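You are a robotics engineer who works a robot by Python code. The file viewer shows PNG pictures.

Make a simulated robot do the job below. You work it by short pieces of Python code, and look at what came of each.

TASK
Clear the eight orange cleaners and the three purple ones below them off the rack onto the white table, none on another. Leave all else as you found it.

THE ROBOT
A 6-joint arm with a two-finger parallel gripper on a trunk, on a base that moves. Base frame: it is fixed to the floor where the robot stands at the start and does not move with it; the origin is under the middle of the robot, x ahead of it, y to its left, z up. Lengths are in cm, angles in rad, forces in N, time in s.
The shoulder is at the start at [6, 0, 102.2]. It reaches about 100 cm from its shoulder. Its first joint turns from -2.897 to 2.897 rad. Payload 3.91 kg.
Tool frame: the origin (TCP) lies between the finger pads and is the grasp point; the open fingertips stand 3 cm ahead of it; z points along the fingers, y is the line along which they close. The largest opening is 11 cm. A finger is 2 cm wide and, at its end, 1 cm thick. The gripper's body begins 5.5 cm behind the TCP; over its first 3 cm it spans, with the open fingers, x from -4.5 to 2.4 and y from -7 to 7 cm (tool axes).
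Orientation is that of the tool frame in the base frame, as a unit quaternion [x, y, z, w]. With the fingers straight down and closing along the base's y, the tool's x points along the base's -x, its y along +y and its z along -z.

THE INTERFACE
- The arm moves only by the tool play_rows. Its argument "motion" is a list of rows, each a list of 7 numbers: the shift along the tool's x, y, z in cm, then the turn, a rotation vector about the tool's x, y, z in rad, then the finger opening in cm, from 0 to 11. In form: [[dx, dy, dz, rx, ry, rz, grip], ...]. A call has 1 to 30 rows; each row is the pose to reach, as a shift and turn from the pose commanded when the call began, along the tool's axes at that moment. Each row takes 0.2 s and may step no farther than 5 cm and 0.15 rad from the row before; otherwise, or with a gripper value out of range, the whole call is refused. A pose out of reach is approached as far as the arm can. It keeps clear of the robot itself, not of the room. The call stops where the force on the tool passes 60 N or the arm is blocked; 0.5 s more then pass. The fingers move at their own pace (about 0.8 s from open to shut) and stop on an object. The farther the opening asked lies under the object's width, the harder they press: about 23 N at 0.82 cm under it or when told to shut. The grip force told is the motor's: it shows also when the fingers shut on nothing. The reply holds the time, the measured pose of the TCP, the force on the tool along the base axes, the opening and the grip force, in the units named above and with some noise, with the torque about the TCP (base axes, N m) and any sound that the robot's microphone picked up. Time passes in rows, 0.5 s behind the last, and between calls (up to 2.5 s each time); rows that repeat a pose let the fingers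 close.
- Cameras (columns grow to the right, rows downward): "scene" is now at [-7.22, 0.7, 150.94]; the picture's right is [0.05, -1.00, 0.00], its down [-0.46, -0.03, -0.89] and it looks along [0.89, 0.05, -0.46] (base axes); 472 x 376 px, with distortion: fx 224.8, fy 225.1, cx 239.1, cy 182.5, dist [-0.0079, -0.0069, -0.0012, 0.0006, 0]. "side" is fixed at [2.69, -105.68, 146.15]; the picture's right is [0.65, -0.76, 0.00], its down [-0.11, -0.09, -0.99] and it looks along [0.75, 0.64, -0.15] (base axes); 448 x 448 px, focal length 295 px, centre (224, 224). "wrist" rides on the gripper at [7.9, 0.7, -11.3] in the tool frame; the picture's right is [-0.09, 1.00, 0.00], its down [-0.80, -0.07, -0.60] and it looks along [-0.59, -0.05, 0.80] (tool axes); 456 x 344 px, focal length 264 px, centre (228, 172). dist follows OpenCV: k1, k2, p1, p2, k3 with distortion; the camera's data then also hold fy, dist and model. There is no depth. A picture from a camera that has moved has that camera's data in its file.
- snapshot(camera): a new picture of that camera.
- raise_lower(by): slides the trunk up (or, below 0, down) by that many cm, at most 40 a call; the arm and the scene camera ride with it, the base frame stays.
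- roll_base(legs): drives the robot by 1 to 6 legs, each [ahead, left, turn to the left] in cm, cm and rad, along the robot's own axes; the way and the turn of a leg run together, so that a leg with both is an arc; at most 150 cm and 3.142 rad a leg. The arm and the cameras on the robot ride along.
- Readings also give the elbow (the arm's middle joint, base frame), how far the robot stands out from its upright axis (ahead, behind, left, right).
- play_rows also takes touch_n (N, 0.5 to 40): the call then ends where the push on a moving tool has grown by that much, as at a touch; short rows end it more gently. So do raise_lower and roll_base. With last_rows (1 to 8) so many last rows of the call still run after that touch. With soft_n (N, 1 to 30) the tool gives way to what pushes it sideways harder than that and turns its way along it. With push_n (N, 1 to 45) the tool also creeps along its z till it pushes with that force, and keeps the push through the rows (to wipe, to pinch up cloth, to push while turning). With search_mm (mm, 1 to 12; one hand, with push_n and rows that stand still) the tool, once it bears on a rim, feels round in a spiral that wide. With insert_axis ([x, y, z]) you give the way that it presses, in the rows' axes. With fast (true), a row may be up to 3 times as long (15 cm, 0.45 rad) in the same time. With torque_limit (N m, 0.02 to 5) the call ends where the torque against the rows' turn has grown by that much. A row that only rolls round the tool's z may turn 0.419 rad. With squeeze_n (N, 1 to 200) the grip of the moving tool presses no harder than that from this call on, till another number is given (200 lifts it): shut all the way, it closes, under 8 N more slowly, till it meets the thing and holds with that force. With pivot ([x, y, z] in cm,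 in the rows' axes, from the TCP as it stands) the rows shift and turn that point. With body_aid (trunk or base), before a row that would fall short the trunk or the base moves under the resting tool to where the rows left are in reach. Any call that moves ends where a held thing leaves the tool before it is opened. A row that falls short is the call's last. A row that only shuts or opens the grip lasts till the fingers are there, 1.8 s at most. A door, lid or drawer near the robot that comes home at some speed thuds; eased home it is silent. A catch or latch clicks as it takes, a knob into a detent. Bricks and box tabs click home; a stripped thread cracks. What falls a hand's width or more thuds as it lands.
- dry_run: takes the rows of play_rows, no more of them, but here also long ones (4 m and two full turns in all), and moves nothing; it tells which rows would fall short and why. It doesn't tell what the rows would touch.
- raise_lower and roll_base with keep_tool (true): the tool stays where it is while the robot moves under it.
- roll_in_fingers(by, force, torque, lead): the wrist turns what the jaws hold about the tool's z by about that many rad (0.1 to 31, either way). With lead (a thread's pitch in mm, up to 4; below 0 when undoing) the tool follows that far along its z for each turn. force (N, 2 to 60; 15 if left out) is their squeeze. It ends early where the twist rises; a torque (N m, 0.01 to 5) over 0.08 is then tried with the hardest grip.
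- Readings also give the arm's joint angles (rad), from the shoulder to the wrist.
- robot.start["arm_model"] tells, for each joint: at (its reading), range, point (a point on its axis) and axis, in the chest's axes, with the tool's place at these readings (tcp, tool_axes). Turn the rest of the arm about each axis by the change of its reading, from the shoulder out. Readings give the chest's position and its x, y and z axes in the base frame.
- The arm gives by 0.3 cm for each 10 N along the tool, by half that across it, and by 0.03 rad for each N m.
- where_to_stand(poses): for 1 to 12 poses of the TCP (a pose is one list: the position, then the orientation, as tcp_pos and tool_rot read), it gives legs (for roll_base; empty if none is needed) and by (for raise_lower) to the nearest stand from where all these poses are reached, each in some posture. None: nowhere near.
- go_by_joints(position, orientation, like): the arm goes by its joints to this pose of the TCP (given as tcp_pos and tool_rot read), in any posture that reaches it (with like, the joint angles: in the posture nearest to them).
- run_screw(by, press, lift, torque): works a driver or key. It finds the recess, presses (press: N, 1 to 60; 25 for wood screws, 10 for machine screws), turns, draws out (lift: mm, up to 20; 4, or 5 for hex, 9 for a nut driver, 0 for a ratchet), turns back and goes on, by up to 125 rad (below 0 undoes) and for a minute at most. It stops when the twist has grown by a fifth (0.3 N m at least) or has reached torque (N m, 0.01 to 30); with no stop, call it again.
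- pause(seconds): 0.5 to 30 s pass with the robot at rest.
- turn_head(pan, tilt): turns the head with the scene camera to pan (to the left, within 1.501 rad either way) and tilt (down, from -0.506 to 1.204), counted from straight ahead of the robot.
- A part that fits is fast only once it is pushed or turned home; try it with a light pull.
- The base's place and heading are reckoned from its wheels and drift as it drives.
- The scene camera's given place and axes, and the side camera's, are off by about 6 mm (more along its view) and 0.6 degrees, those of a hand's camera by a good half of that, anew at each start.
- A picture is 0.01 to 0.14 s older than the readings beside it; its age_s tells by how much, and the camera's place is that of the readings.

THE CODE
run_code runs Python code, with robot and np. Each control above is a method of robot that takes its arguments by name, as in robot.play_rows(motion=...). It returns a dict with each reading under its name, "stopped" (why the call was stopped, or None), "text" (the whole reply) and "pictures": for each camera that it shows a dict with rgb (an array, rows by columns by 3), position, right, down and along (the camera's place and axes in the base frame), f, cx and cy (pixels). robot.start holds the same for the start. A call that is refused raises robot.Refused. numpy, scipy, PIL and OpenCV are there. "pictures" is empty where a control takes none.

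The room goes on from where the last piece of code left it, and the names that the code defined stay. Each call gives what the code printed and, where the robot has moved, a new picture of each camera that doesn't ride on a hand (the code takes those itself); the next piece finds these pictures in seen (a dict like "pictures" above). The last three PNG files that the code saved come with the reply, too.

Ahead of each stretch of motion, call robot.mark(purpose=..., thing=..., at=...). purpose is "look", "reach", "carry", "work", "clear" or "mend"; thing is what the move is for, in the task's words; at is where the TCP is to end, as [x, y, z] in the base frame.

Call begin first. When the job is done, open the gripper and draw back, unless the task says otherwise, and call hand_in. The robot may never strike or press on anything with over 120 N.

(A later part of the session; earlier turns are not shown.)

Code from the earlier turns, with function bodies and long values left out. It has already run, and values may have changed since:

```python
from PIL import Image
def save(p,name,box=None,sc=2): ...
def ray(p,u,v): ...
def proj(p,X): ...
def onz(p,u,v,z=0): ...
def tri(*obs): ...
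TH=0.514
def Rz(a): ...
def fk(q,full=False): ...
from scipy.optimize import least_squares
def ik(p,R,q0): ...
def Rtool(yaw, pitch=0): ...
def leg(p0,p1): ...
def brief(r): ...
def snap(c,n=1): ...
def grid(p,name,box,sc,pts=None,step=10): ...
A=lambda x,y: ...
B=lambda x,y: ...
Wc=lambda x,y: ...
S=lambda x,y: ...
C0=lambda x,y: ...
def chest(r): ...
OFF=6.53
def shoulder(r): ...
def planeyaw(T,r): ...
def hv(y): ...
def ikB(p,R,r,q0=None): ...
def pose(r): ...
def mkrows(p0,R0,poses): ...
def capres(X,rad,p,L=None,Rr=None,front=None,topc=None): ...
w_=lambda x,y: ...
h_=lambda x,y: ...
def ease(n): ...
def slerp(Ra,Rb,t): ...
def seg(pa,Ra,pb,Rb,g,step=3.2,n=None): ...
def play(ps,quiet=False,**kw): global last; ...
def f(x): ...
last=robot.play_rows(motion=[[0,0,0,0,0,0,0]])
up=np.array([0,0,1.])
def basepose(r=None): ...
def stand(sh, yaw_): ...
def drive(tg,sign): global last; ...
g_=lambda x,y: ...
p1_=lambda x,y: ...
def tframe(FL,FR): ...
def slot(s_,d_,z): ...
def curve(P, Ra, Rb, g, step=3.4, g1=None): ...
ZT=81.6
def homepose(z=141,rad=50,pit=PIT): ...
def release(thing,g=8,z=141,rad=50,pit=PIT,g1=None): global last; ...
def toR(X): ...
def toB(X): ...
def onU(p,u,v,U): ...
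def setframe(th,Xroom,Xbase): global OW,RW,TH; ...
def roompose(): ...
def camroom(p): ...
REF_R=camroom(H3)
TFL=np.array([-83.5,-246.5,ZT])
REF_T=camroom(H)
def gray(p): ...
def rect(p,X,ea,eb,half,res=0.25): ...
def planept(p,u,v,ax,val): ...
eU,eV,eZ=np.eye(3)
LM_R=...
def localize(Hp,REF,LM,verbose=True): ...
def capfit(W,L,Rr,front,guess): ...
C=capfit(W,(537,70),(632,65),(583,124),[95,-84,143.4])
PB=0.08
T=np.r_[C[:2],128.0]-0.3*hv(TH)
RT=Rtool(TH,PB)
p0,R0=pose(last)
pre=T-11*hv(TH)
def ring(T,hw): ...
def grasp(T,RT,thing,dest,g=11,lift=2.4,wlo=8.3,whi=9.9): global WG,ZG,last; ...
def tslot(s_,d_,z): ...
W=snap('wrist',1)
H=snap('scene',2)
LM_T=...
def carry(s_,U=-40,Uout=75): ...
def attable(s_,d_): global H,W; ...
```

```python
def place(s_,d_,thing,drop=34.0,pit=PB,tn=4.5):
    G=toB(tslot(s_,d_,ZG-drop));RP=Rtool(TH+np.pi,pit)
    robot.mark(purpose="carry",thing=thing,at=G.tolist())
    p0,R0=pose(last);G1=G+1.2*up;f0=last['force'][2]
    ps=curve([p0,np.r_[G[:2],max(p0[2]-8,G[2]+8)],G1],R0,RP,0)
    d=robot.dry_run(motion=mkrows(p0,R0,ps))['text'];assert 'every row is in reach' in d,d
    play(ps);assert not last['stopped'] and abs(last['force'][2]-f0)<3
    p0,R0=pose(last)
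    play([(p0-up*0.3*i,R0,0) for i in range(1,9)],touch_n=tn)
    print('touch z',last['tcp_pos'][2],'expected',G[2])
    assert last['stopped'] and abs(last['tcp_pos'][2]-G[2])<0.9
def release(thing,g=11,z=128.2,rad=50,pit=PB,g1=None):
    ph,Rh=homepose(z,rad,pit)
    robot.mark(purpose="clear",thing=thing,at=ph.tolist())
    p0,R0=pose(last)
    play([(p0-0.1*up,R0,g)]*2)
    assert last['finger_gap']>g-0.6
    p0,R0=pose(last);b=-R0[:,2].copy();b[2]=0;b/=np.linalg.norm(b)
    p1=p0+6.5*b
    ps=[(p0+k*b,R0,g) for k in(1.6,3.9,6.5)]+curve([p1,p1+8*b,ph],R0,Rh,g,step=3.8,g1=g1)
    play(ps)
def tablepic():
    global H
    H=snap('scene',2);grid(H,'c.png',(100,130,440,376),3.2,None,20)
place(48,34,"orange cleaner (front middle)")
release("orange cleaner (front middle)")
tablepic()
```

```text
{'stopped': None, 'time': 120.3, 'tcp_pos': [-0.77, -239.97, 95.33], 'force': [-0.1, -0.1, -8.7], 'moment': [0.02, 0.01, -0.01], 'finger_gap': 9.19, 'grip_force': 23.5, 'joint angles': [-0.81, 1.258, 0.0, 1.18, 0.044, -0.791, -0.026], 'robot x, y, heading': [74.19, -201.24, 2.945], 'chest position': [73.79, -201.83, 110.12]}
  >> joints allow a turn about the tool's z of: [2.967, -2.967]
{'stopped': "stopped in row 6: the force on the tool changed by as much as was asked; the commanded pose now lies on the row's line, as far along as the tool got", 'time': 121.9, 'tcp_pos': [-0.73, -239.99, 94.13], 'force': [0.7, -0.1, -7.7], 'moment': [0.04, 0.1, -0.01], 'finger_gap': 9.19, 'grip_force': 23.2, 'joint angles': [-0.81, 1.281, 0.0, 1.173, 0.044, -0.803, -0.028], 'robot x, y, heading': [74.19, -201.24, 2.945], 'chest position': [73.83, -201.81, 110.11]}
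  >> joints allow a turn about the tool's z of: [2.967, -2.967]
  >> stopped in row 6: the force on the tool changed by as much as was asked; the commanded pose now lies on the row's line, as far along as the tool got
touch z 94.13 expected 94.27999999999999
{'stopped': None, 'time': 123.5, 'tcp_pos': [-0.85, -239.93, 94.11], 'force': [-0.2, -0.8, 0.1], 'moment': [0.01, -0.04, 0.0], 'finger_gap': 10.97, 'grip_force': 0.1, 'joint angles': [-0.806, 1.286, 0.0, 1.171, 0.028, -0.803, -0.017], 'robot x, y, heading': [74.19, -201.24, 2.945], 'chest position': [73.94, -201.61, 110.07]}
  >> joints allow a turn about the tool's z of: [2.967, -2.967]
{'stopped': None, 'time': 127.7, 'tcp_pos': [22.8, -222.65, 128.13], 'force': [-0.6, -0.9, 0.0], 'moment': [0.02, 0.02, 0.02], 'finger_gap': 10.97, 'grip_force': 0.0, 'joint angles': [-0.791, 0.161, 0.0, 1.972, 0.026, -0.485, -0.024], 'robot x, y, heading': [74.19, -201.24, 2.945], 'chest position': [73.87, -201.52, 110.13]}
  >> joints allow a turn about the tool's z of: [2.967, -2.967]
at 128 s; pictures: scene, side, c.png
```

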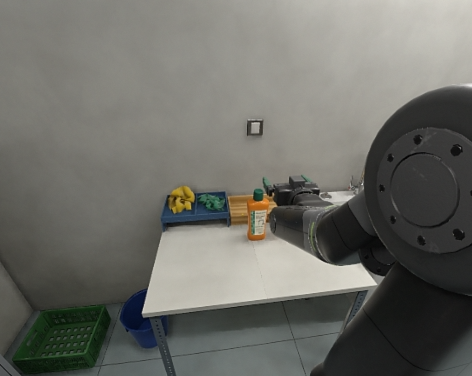

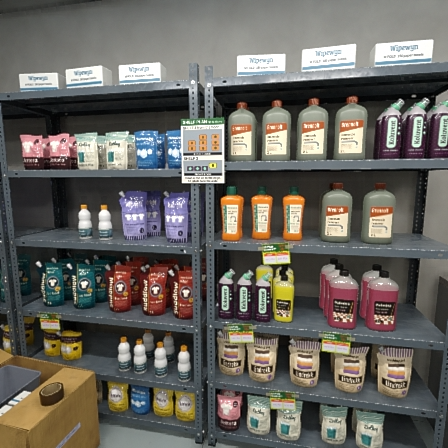

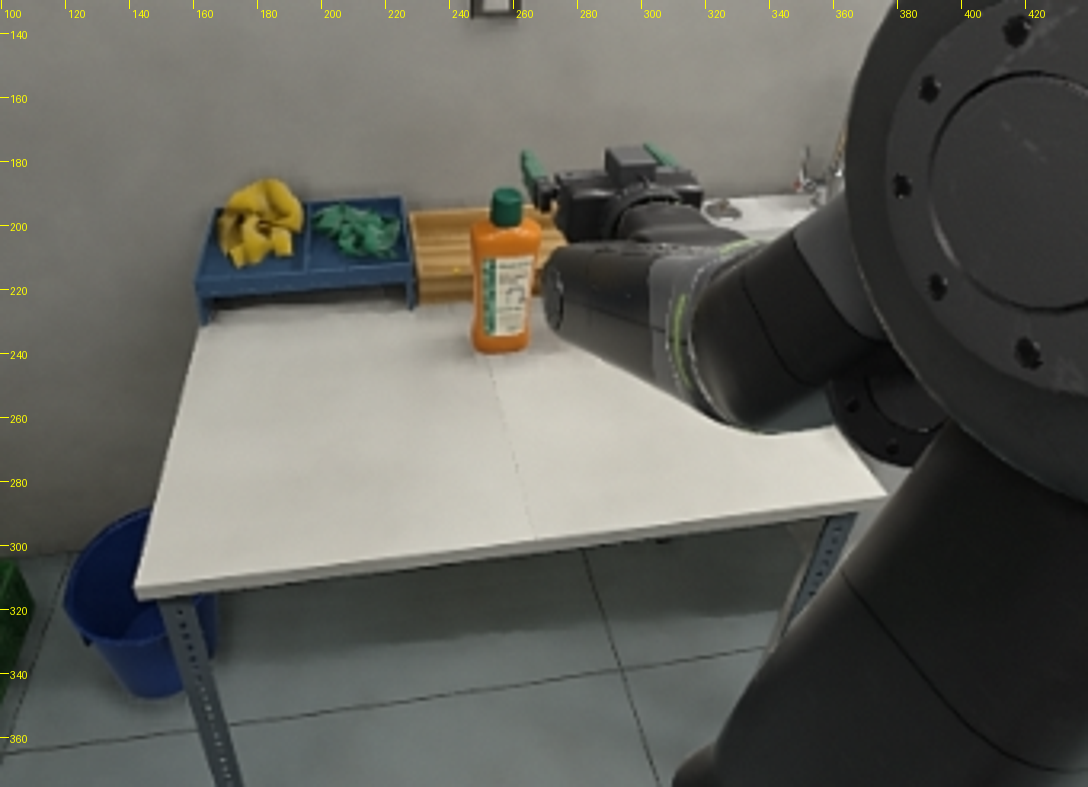

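```python
BIAS=np.array([-1.9,-2.0,0.018])
def torack(U,V,thing,Us=26,z=128.2,dyaw=0):
    global W,H
    robot.mark(purpose="reach",thing=thing,at=toB([U,V,z]).tolist())
    sh=np.array([U,V,0])-(U-Us)*hv(dyaw)+OFF*hv(dyaw+np.pi/2)
    drive(stand(toB(sh-[BIAS[0],BIAS[1],0]),TH+dyaw-BIAS[2]),+1)
    want=stand(sh,dyaw);b=basepose()
    setframe(b[2]-want[2],[want[0],want[1],0],[b[0],b[1],0])
    W=snap('wrist',3);H=snap('scene',3)
    localize(H,REF_R,LM_R);print('landing error',roompose()-want,'tcp',toR(last['tcp_pos']))
    T=toB([U,V,z])
    grid(W,'a.png',(0,0,456,240),2.5,proj(W,ring(T,5.5)),20)
torack(95.4,-69.3,"orange cleaner (front left)")
```

```text
{'stopped': None, 'time': 136.9, 'tcp_pos': [94.05, -25.19, 128.16], 'force': [-0.7, -0.2, 0.3], 'moment': [-0.02, 0.02, -0.02], 'finger_gap': 10.97, 'grip_force': 0.0, 'joint angles': [-0.792, 0.161, 0.0, 1.974, 0.03, -0.487, -0.028], 'robot x, y, heading': [41.22, -42.32, -0.278], 'chest position': [41.42, -42.42, 110.08]}
  >> cut short: leg 1, 2
aim [ 38.71 -43.55   6.07] took 9.200000000000003
loc 16 [ 0.04 -4.47  1.19] [ 0.7  1.1  1.1  0.6  1.9  0.4  1.2  0.9 16.   1.   0.4  1.   0.7  4.2  0.8  1.4]
loc 16 [-0.    0.14  0.07] [0.1 0.8 1.  0.9 1.5 1.6 0.7 0.8 0.8 0.4 0.7 0.1 0.1 4.3 0.9 1.3]
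room pose [ 24.86 -59.35  -0.81] -0.815
landing error [ 3.08 -0.73 -0.04] tcp [ 79.02 -71.64 128.16]
at 137 s; pictures: scene, side, a.png
```

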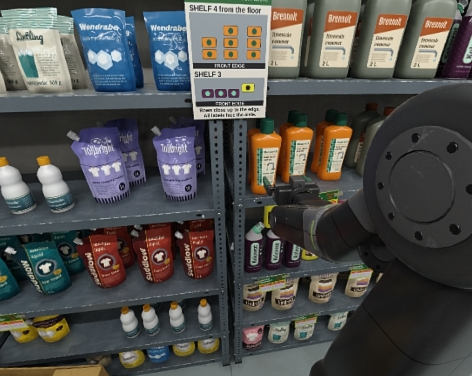

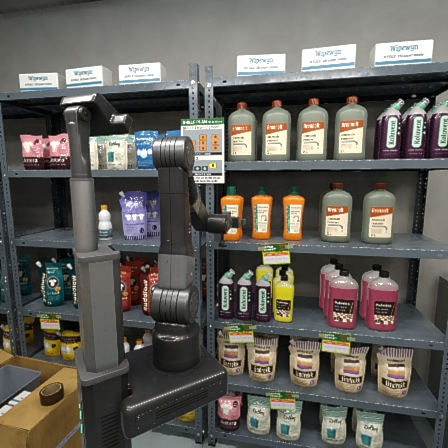

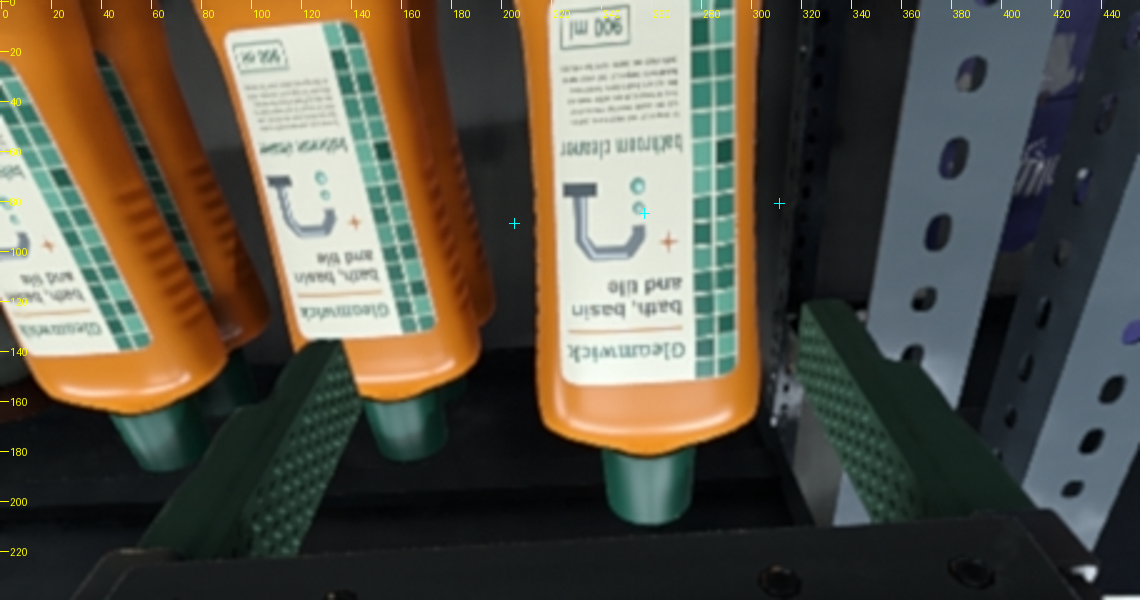

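```python
BIAS=np.array([-0.3,-2.0,0.0])
C=capfit(W,(605,480),(694,480),(650,525),[95,-69,143.4])
capfit(W,(371,420),(445,415),(408,462),[103,-84,143.4])
def edges(W,L,Rr,U):
    a_,b_=onU(W,*w_(*L),U),onU(W,*w_(*Rr),U);print('edges',a_,b_,'mid',(a_[1]+b_[1])/2,'w',abs(a_[1]-b_[1]));return (a_[1]+b_[1])/2
edges(W,(536,220),(756,205),toR(C)[0]-0.5)
print('post',onU(W,*w_(890,170),90),onU(W,*w_(1010,170),90))
```

```text
cap [ 95.45 -69.38 143.39] [ 0.1   0.1  -0.02 -0.02]
cap [102.45 -84.05 143.41] [-0.16 -0.16  0.03  0.03]
edges [ 94.95 -73.76 128.06] [ 94.95 -64.79 128.15] mid -69.2759699717887 w 8.974389138731013
post [ 90.   -61.64 126.11] [ 90.   -57.89 126.41]
at 137 s; pictures: none, as the robot has not moved
```

```python
def polyline(C,Ra,Rb,g0,g1,frac,step=2.6):
    # sample a dense path with soft ends; turn and finger change are done by the given share of the way
    L=np.r_[0,np.cumsum(np.linalg.norm(np.diff(C,axis=0),axis=1))];N=int(np.ceil(L[-1]/step));out=[]
    for e in ease(N):
        k=min(1,e/frac);out.append((np.array([np.interp(e*L[-1],L,C[:,j]) for j in range(3)]),slerp(Ra,Rb,k),g1))
    return out
def bez(P,n=100):
    from math import comb
    P=np.array(P,float);m=len(P)-1;t=np.linspace(0,1,n)
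    return sum(comb(m,i)*((1-t)**(m-i)*t**i)[:,None]*P[i] for i in range(m+1))
def approach(T,RT,g,straight=9):
    p0,R0=pose(last);f_=RT[:,2].copy();f_[2]=0;f_/=np.linalg.norm(f_)
    pre=T-straight*f_;d=(pre-p0)@f_;assert d>0.5
    C_=np.vstack([bez([p0,pre-0.55*d*f_,pre]),bez([pre,T])[1:]])
    ps=polyline(C_,R0,RT,g,g,d/(d+straight))
    dr=robot.dry_run(motion=mkrows(p0,R0,ps))['text'];assert 'every row is in reach' in dr,dr
    play(ps);print('arrived',toR(last['tcp_pos']),'aim',toR(T))
    assert not last['stopped'] and np.linalg.norm(last['force'])<3
def grip(thing,dest,lift=2.2,side=0,wlo=8.6,whi=9.8):
    global last,ZG,WG,W,H
    last=robot.play_rows(motion=[[0,0,0,0,0,0,0]]);brief(last)
    assert wlo<last['finger_gap']<whi
    p0,R0=pose(last);ZG=p0[2];WG=snap('wrist')
    robot.mark(purpose="carry",thing=thing,at=toB(dest).tolist())
def pullout(lift=2.2,side=0,Uout=76,zend=None):
    p0,R0=pose(last);f_=hv(TH);l_=hv(TH+np.pi/2);d=toR(p0)[0]-Uout
    p1=p0+lift*up-0.5*f_;p2=p0+lift*up-d*f_+side*l_
    ps=[(p0+0.35*lift*up,R0,0),(p0+0.8*lift*up-0.1*f_,R0,0),(p1,R0,0)]+curve([p1,p1-3*f_+side*l_,p2],R0,R0,0,step=3.2)
    play(ps);assert not last['stopped'] and last['force'][2]<-3
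def totable(s_,d_,U=-42):
    sh=np.array([U,TFL[1]+s_-OFF,0])
    drive(stand(toB(sh+[0,2,0]),TH+np.pi),-1)
    want=stand(sh,np.pi);b=basepose()
    setframe(b[2]-want[2],[want[0],want[1],0],[b[0],b[1],0])
    attable(s_,d_);print('landing error',roompose()-want)
name="orange cleaner (front left)"
T=toB([95.1,-69.35,128.1]);RT=Rtool(TH,PB)
robot.mark(purpose="reach",thing=name,at=T.tolist())
approach(T,RT,10.5)
grip(name,tslot(33,34,94))
pullout(1.1,-2.0,78)
W=snap('wrist',1);H=snap('scene',2)
Image.fromarray(np.hstack([WG['rgb'],W['rgb']])).save('a.png')
grid(H,'b.png',(140,40,380,260),3.5,None,20)
```

```text
{'stopped': None, 'time': 138.7, 'tcp_pos': [106.78, -14.78, 128.07], 'force': [0.2, -0.1, 0.4], 'moment': [0.02, 0.0, 0.03], 'finger_gap': 10.47, 'grip_force': 0.0, 'joint angles': [-0.836, 0.485, 0.0, 1.545, 0.061, -0.382, -0.058], 'robot x, y, heading': [41.23, -42.32, -0.278], 'chest position': [41.47, -42.37, 110.08]}
  >> joints allow a turn about the tool's z of: [2.967, -2.967]
arrived [ 95.29 -69.2  128.07] aim [ 95.1  -69.35 128.1 ]
{'stopped': None, 'time': 139.8, 'tcp_pos': [106.96, -14.95, 128.1], 'force': [0.9, -1.1, 0.3], 'moment': [0.02, -0.01, 0.02], 'finger_gap': 9.16, 'grip_force': 22.8, 'joint angles': [-0.836, 0.485, 0.0, 1.543, 0.063, -0.379, -0.058], 'robot x, y, heading': [41.23, -42.32, -0.278], 'chest position': [41.51, -42.4, 110.04]}
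  >> mean force: [0.85, -0.57, 0.1]
  >> joints allow a turn about the tool's z of: [2.967, -2.967]
{'stopped': None, 'time': 142.1, 'tcp_pos': [92.77, -25.61, 129.03], 'force': [-0.3, 0.0, -9.1], 'moment': [-0.04, 0.01, -0.02], 'finger_gap': 9.16, 'grip_force': 23.2, 'joint angles': [-0.778, 0.115, 0.0, 2.005, -0.075, -0.469, 0.063], 'robot x, y, heading': [41.23, -42.32, -0.278], 'chest position': [41.46, -42.42, 110.04]}
  >> joints allow a turn about the tool's z of: [2.967, -2.967]
at 142 s; pictures: scene, side, a.png, b.png
```

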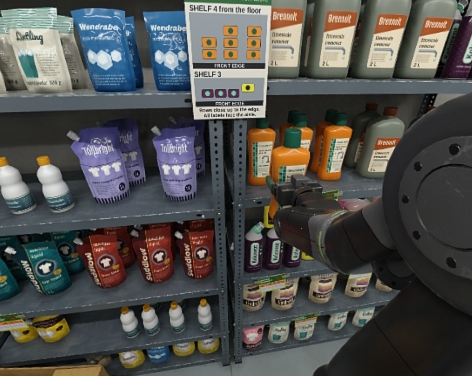

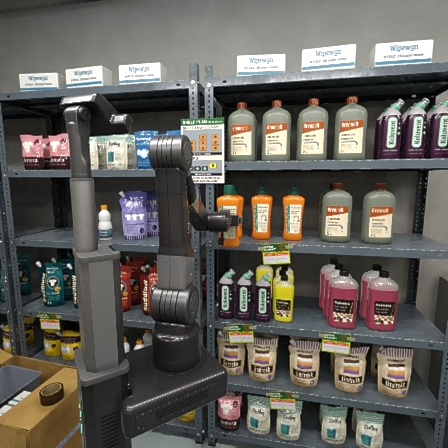

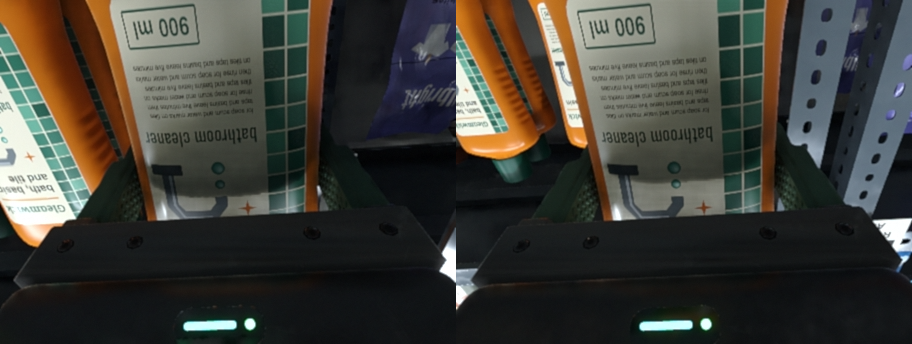

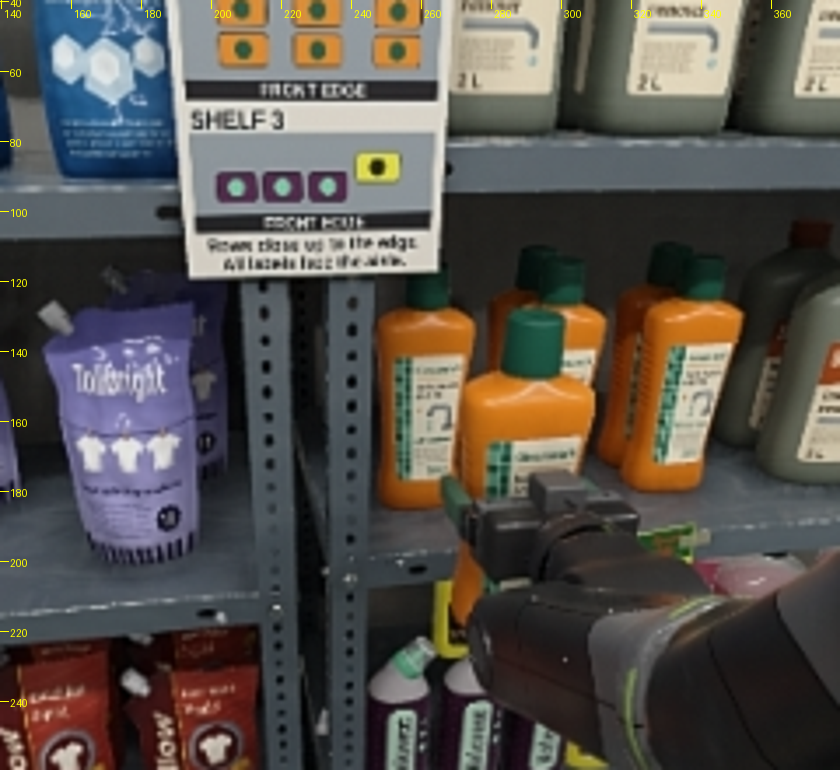

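```python
totable(33,34)
```

```text
{'stopped': None, 'time': 151.8, 'tcp_pos': [25.88, -235.19, 129.06], 'force': [-0.5, 1.1, -10.6], 'moment': [0.02, 0.02, 0.0], 'finger_gap': 9.16, 'grip_force': 22.6, 'joint angles': [-0.778, 0.115, 0.0, 2.004, -0.073, -0.469, 0.061], 'robot x, y, heading': [75.38, -212.97, 2.968], 'chest position': [75.33, -213.2, 110.05]}
  >> cut short: leg 1, 2
aim [  70.63 -214.29   -3.38] took 9.700000000000017
loc 7 [-0.03  0.73 -3.15] [ 0.6 31.1  0.9  0.7 22.9 17.9 32.9]
loc 4 [ 0.01 -0.11 -0.31] [0.5 0.2 0.3 9.3]
room pose [ -35.65 -219.58    2.39] 2.388
landing error [2.13 4.6  0.02]
at 152 s; pictures: scene, side, a.png, b.png
```

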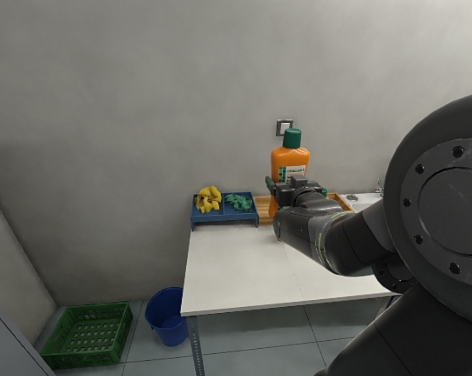

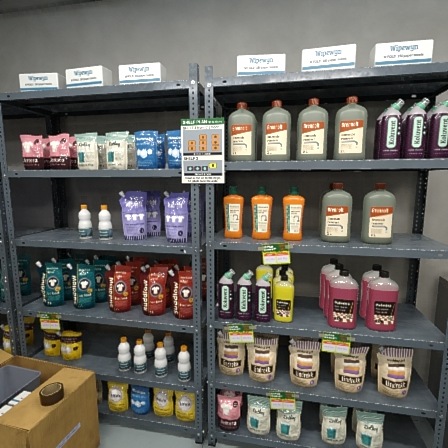

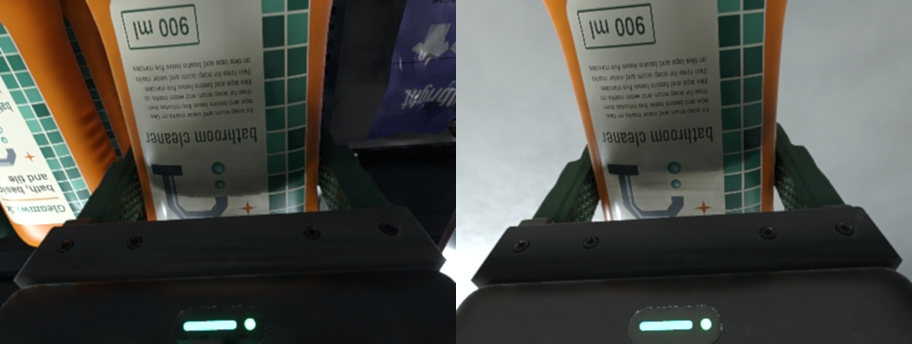

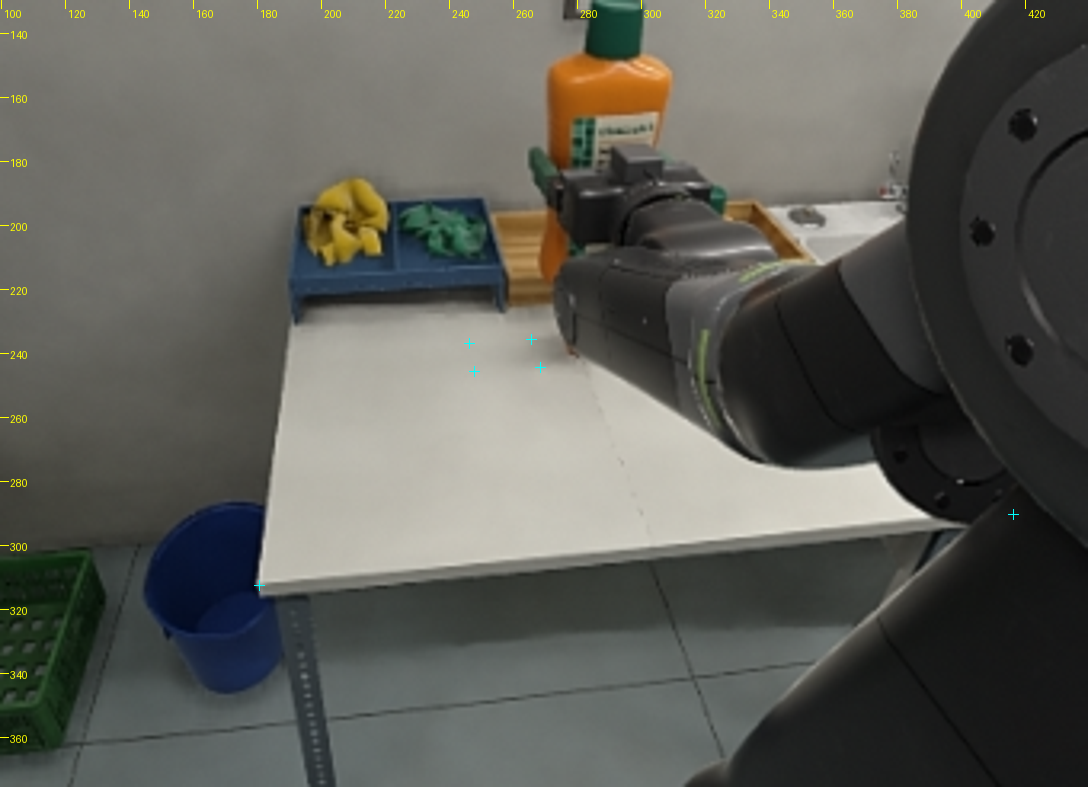

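```python
def edgefit(Hp):
    for it,srch in enumerate((9,3,2)):
        cur=camroom(Hp);obs=[]
        for X,ax in [(tslot(k,0,ZT),0) for k in range(14,80,5)]+[(tslot(0,k,ZT),1) for k in range(5,42,4)]:
            t=rect(REF_T,X,eV,eU,3).mean(2);im=rect(cur,X,eV,eU,3+srch).mean(2);n=int(srch*4)
            if ax==0: t=t[:,4:-4].mean(1);im=im[:,n+4:-n-4].mean(1);sg=-1
            else: t=t[6:-6].mean(0);im=im[n+6:-n-6].mean(0);sg=1
            def pk(v):
                g=sg*np.gradient(v);i=int(np.argmax(g));lo,hi=max(0,i-3),min(len(g),i+4);w=np.clip(g[lo:hi],0,None)
                return ((np.arange(lo,hi)*w).sum()/(w.sum()+1e-9)-(len(v)-1)/2)*.25,g[i]
            a_,_=pk(t);b_,gm=pk(im)
            if gm>6:
                Y=X.copy();Y[ax]+=b_-a_;obs.append((X,toB(Y),ax))
        c=tslot(25,12,ZT);cb=toB(c)
        def f(x): return np.array([((Y-cb-[x[1],x[2],0])@Rz(TH+x[0])+c-X)[ax] for X,Y,ax in obs])
        o=least_squares(f,[0,0,0],loss='soft_l1',f_scale=0.2,x_scale=[.02,1,1]);o=least_squares(f,o.x,loss='cauchy',f_scale=0.2,x_scale=[.02,1,1])
        setframe(TH+o.x[0],c,cb+[o.x[1],o.x[2],0]);print('edge fit',len(obs),o.x.round(3).tolist(),np.median(abs(o.fun)).round(2))
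    print('room pose',roompose());return len(obs),np.median(abs(o.fun))
def attable(s_,d_):
    global H,W
    W=snap('wrist',1);H=snap('scene',3)
    n,m=edgefit(H)
    Image.fromarray(np.hstack([WG['rgb'],W['rgb']])).save('a.png')
    grid(H,'b.png',(100,130,440,376),3.2,proj(H,[toB(tslot(0,0,ZT)),toB(tslot(90,0,ZT))]+[toB(tslot(s_+i*5,d_+j*3.2,ZT)) for i in(-1,1) for j in(-1,1)]),20)
    assert n>=14 and m<0.2
attable(33,34)
place(33,34,name);release(name);tablepic()
```

```text
edge fit 24 [0.008, -0.081, -0.025] 0.03
edge fit 24 [0.0, 0.004, 0.003] 0.02
edge fit 24 [0.0, 0.0, -0.0] 0.02
room pose [ -35.56 -220.1     2.38]
{'stopped': None, 'time': 155.9, 'tcp_pos': [3.64, -252.96, 95.64], 'force': [0.7, -0.9, -8.9], 'moment': [-0.03, -0.01, -0.02], 'finger_gap': 9.16, 'grip_force': 22.7, 'joint angles': [-0.829, 1.229, 0.0, 1.255, 0.091, -0.841, -0.058], 'robot x, y, heading': [75.38, -212.97, 2.968], 'chest position': [75.19, -213.31, 110.04]}
  >> joints allow a turn about the tool's z of: [2.967, -2.967]
{'stopped': "stopped in row 7: the force on the tool changed by as much as was asked; the commanded pose now lies on the row's line, as far along as the tool got", 'time': 157.9, 'tcp_pos': [3.61, -253.02, 93.97], 'force': [0.7, 1.2, -6.8], 'moment': [-0.02, -0.02, 0.02], 'finger_gap': 9.16, 'grip_force': 22.4, 'joint angles': [-0.831, 1.262, 0.0, 1.241, 0.093, -0.86, -0.058], 'robot x, y, heading': [75.38, -212.97, 2.968], 'chest position': [75.21, -213.3, 110.03]}
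  >> joints allow a turn about the tool's z of: [2.967, -2.967]
  >> stopped in row 7: the force on the tool changed by as much as was asked; the commanded pose now lies on the row's line, as far along as the tool got
touch z 93.97 expected 94.1
{'stopped': None, 'time': 159.0, 'tcp_pos': [3.63, -253.0, 93.86], 'force': [-0.4, 0.1, 0.3], 'moment': [-0.02, 0.02, 0.01], 'finger_gap': 10.96, 'grip_force': 0.1, 'joint angles': [-0.831, 1.265, 0.0, 1.237, 0.091, -0.859, -0.056], 'robot x, y, heading': [75.38, -212.97, 2.968], 'chest position': [75.16, -213.31, 110.12]}
  >> joints allow a turn about the tool's z of: [2.967, -2.967]
{'stopped': None, 'time': 162.9, 'tcp_pos': [24.45, -235.03, 128.33], 'force': [-0.1, 0.7, -0.4], 'moment': [-0.02, 0.02, 0.02], 'finger_gap': 10.96, 'grip_force': 0.0, 'joint angles': [-0.77, 0.157, 0.0, 1.977, -0.016, -0.482, 0.016], 'robot x, y, heading': [75.38, -212.97, 2.968], 'chest position': [75.25, -213.26, 110.14]}
  >> joints allow a turn about the tool's z of: [2.967, -2.967]
at 163 s; pictures: scene, side, a.png, b.png, c.png
```

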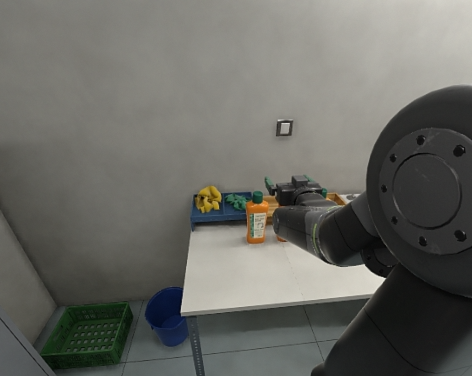

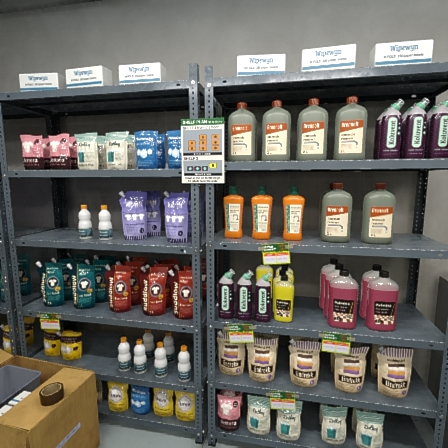

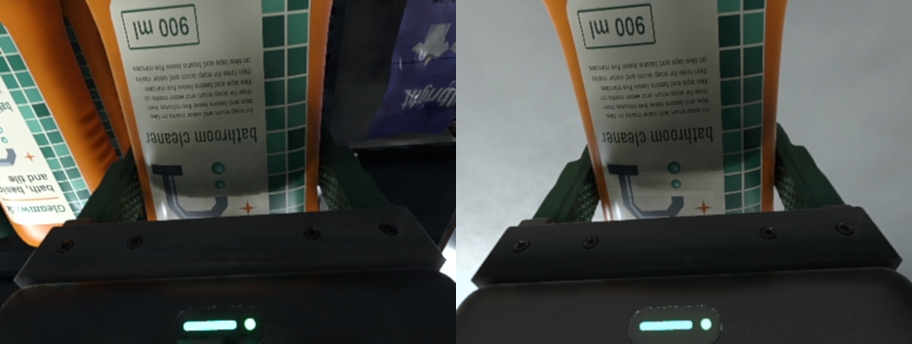

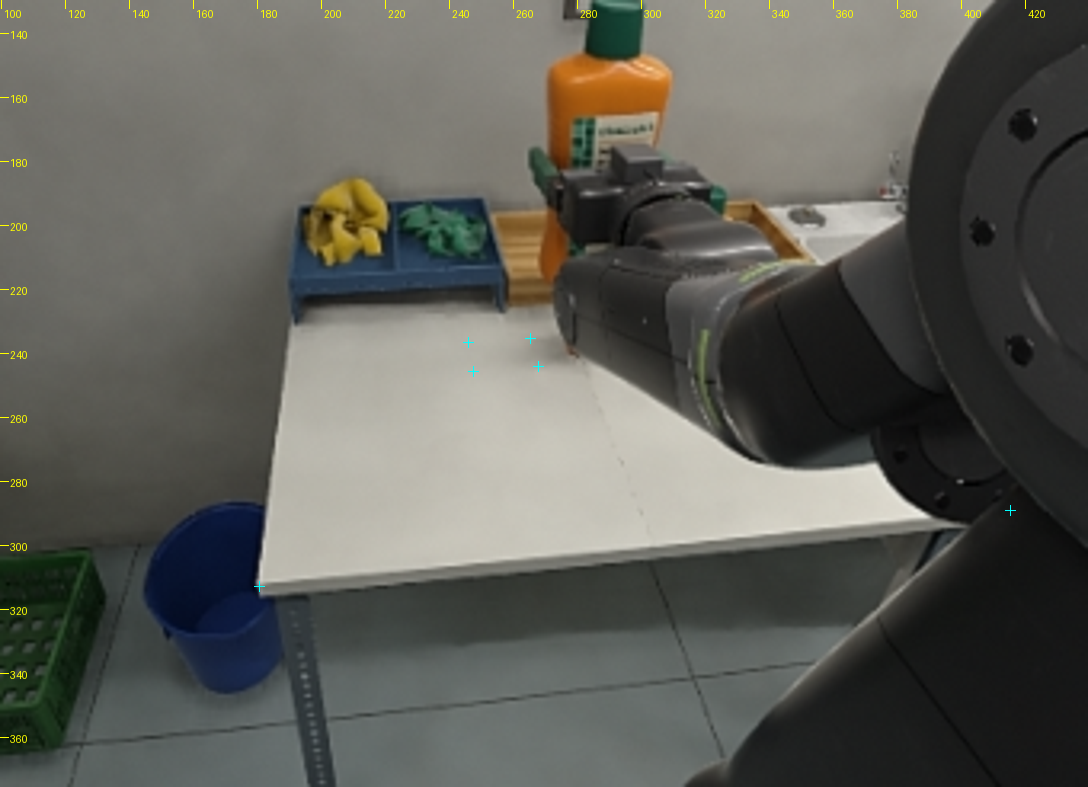

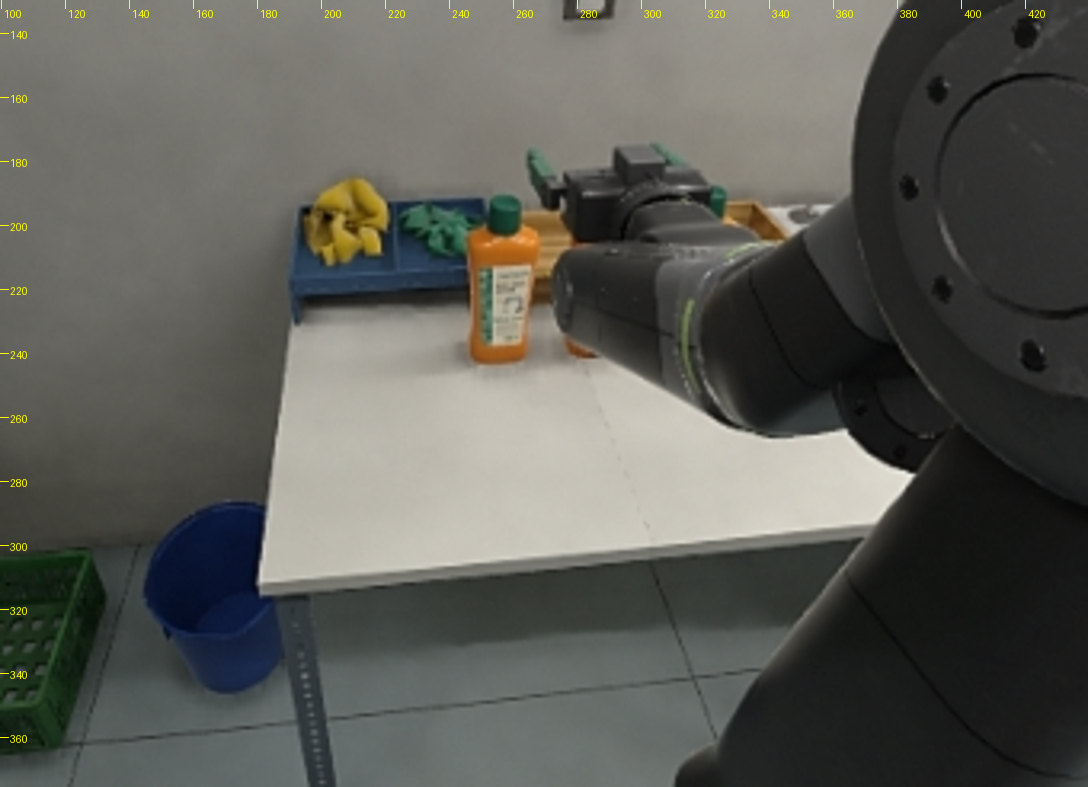

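```python
name="orange cleaner (right column, second)"
torack(102.7,-100.3,name,Us=27,z=129)
SD=snap('side',4);grid(SD,'b.png',(220,140,360,280),7,None,20)
```

```text
{'stopped': None, 'time': 171.2, 'tcp_pos': [99.96, -51.93, 128.28], 'force': [1.0, 0.5, -0.2], 'moment': [0.01, -0.01, 0.02], 'finger_gap': 10.96, 'grip_force': 0.0, 'joint angles': [-0.77, 0.155, 0.0, 1.977, -0.014, -0.482, 0.014], 'robot x, y, heading': [48.45, -72.01, -0.206], 'chest position': [48.35, -72.06, 110.0]}
  >> cut short: leg 1, 2
aim [ 50.68 -70.21   6.09] took 8.299999999999983
loc 18 [-0.04  6.53  0.39] [0.4 0.4 1.  1.3 2.1 1.8 0.8 0.4 0.3 0.6 0.1 0.4 1.2 0.6 0.4 0.2 0.1 0.1]
loc 19 [-0.   -0.03 -0.03] [0.  0.  0.  0.  0.  0.  0.  0.1 0.1 0.  0.3 0.1 0.1 0.  0.  0.4 0.1 0.1 0.2]
room pose [ 18.13 -89.26  -0.74] -0.738
landing error [-4.65  0.36  0.04] tcp [ 72.71 -98.06 128.28]
at 171 s; pictures: scene, side, a.png, b.png
```

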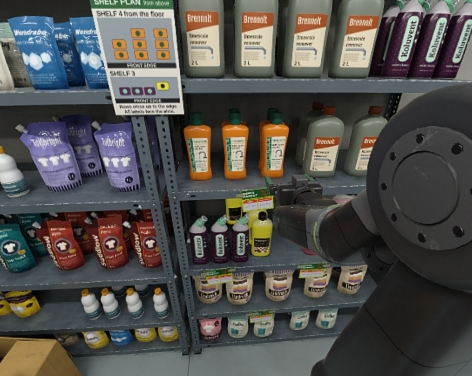

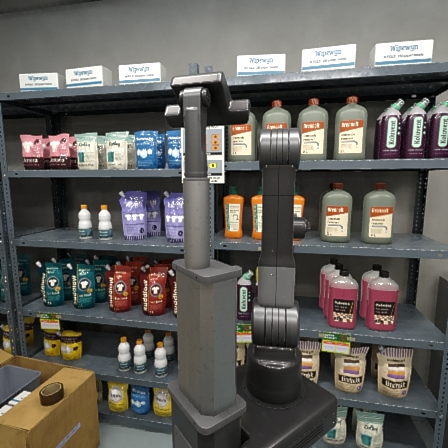

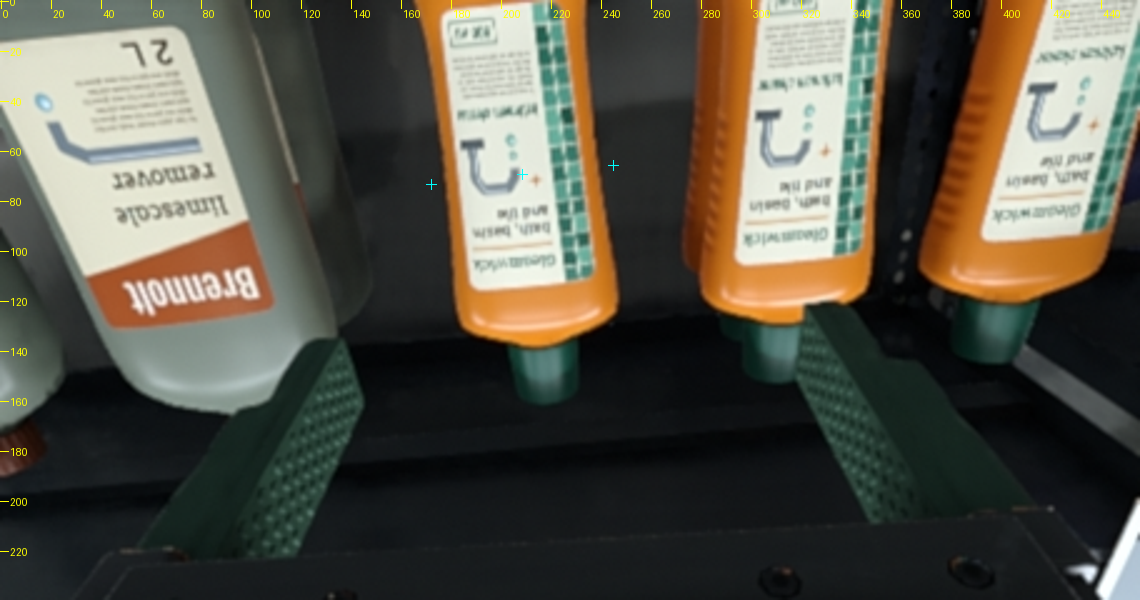

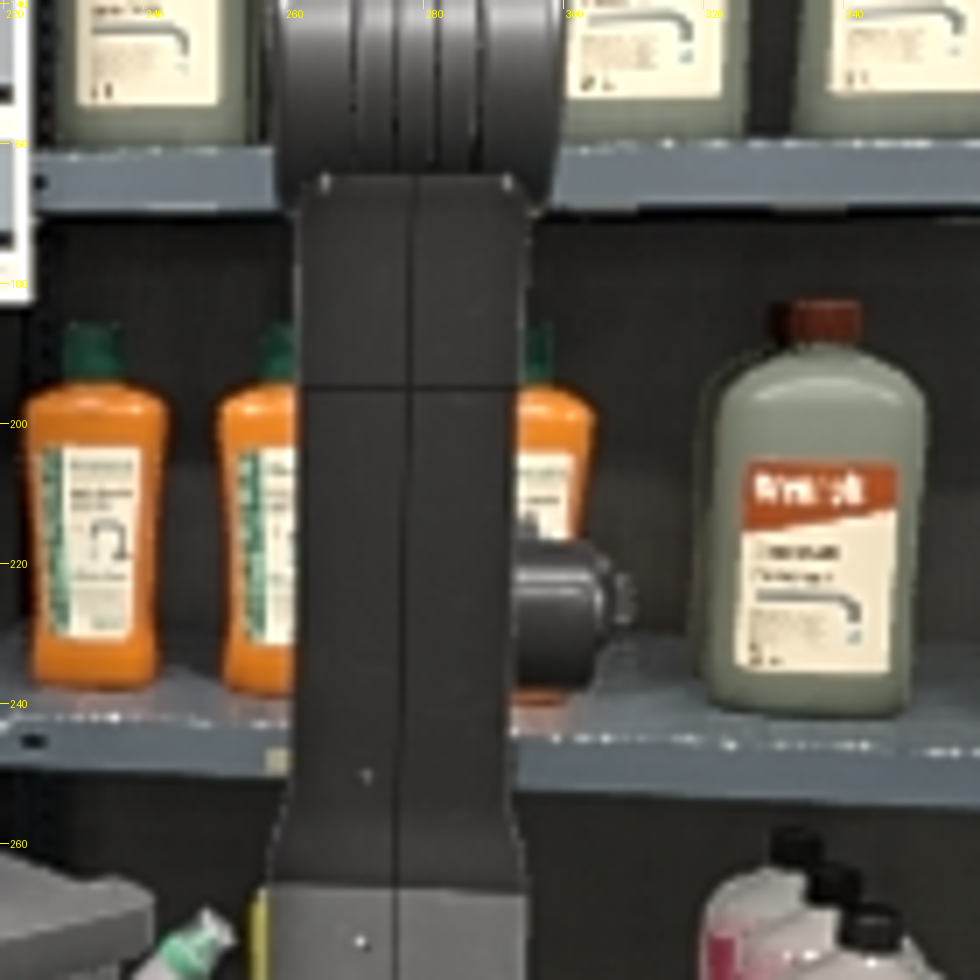

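```python
C=capfit(W,(511,368),(579,366),(546,405),[103,-100,143.4])
capfit(W,(951,325),(1030,325),(985,364),[103,-69,143.4])
v=edges(W,(446,183),(598,167),toR(C)[0]-0.5)
print('grey edge',onU(W,*w_(300,195),97))
for pit in (0.08,0.04):
  for z in(129,131.3):
    print(pit,z,ikB(toB([102.4,v,z]),Rtool(TH,pit),last))
```

```text
cap [ 101.81 -100.21  143.39] [ 0.14  0.14 -0.03 -0.03]
cap [101.68 -69.89 143.41] [-0.13 -0.13  0.03  0.03]
edges [ 101.31 -104.64  128.84] [101.31 -95.71 128.81] mid -100.17586677084968 w 8.923188396062272
grey edge [  97.   -111.62  127.92]
0.08 129 (array([-0.73,  0.76,  0.  ,  1.07, -0.03, -0.18,  0.03]), np.float64(2.289222413761187e-12))
0.08 131.3 (array([-0.73,  0.75,  0.  ,  1.04, -0.04, -0.13,  0.04]), np.float64(2.2903186626762888e-14))
0.04 129 (array([-0.73,  0.77,  0.  ,  1.08, -0.02, -0.24,  0.02]), np.float64(1.071040866252333e-13))
0.04 131.3 (array([-0.73,  0.75,  0.  ,  1.05, -0.03, -0.19,  0.03]), np.float64(9.289076897899914e-12))
at 171 s; pictures: none, as the robot has not moved
```

```python
def rackpic():
    global W,H
    W=snap('wrist',1);H=snap('scene',2)
    Image.fromarray(np.hstack([WG['rgb'],W['rgb']])).save('a.png')
T=toB([102.1,-100.2,129.1]);RT=Rtool(TH,PB)
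robot.mark(purpose="reach",thing=name,at=T.tolist())
approach(T,RT,11,straight=12)
grip(name,tslot(18,34,95))
pullout(2.3,0,76)
rackpic()
```

```text
{'stopped': None, 'time': 174.7, 'tcp_pos': [126.12, -39.04, 129.34], 'force': [0.4, -0.3, 0.0], 'moment': [0.01, -0.03, 0.02], 'finger_gap': 10.96, 'grip_force': 0.1, 'joint angles': [-0.73, 0.744, 0.0, 1.1, -0.061, -0.194, 0.058], 'robot x, y, heading': [48.46, -72.01, -0.206], 'chest position': [48.47, -72.05, 110.08]}
  >> joints allow a turn about the tool's z of: [2.967, -2.967]
arrived [ 101.8  -100.22  129.34] aim [ 102.1 -100.2  129.1]
{'stopped': None, 'time': 175.9, 'tcp_pos': [126.2, -39.01, 129.22], 'force': [-1.1, 0.1, 1.3], 'moment': [0.02, -0.04, -0.06], 'finger_gap': 9.32, 'grip_force': 23.1, 'joint angles': [-0.73, 0.745, 0.0, 1.1, -0.065, -0.192, 0.061], 'robot x, y, heading': [48.45, -72.01, -0.206], 'chest position': [48.46, -72.03, 110.08]}
  >> mean force: [-0.74, 0.42, 0.4]
  >> joints allow a turn about the tool's z of: [2.967, -2.967]
{'stopped': None, 'time': 178.7, 'tcp_pos': [103.93, -52.0, 131.56], 'force': [0.3, -0.7, -9.9], 'moment': [0.0, 0.02, -0.02], 'finger_gap': 9.32, 'grip_force': 23.0, 'joint angles': [-0.724, 0.178, 0.0, 1.843, -0.045, -0.367, 0.04], 'robot x, y, heading': [48.46, -72.01, -0.206], 'chest position': [48.45, -72.08, 110.07]}
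  >> joints allow a turn about the tool's z of: [2.967, -2.967]
at 179 s; pictures: scene, side, a.png
```

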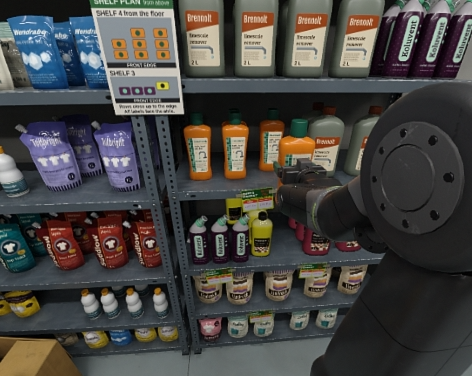

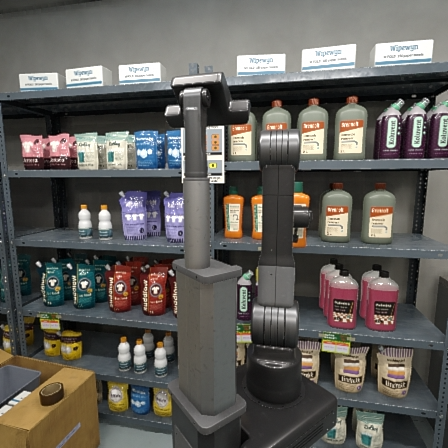

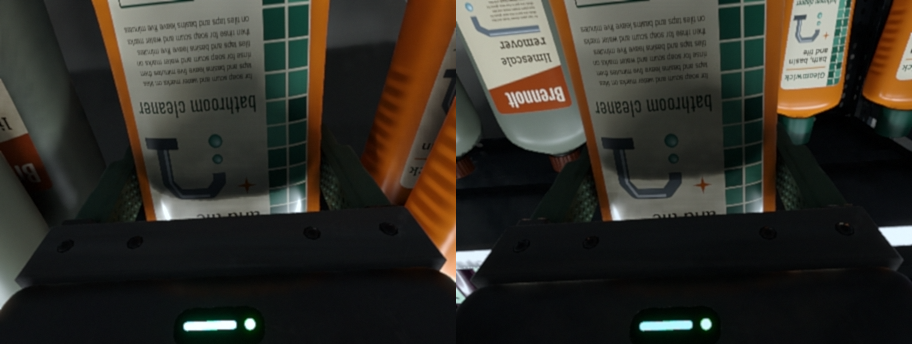

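```python
def totable(s_,d_,U=-40):
    sh=np.array([U,TFL[1]+s_-OFF,0])
    drive(stand(toB(sh),TH+np.pi),-1)
    want=stand(sh,np.pi);b=basepose()
    setframe(b[2]-want[2],[want[0]+2,want[1],0],[b[0],b[1],0])
    attable(s_,d_);print('landing error',roompose()-want)
totable(18,34,-41)
```

```text
{'stopped': None, 'time': 187.9, 'tcp_pos': [23.38, -250.18, 131.57], 'force': [0.0, -0.7, -9.6], 'moment': [0.01, -0.01, 0.0], 'finger_gap': 9.32, 'grip_force': 23.1, 'joint angles': [-0.724, 0.18, 0.0, 1.841, -0.044, -0.367, 0.04], 'robot x, y, heading': [78.24, -228.29, 2.97], 'chest position': [78.03, -228.01, 110.18]}
  >> cut short: leg 1, 2
aim [  77.13 -229.08   -3.39] took 9.200000000000017
edge fit 22 [0.003, 4.989, -2.255] 0.04
edge fit 20 [-0.001, -0.002, -0.01] 0.03
edge fit 20 [0.0, -0.001, -0.001] 0.03
room pose [ -37.61 -234.59    2.36]
landing error [-0.84  4.59 -0.  ]
at 188 s; pictures: scene, side, a.png, b.png
```

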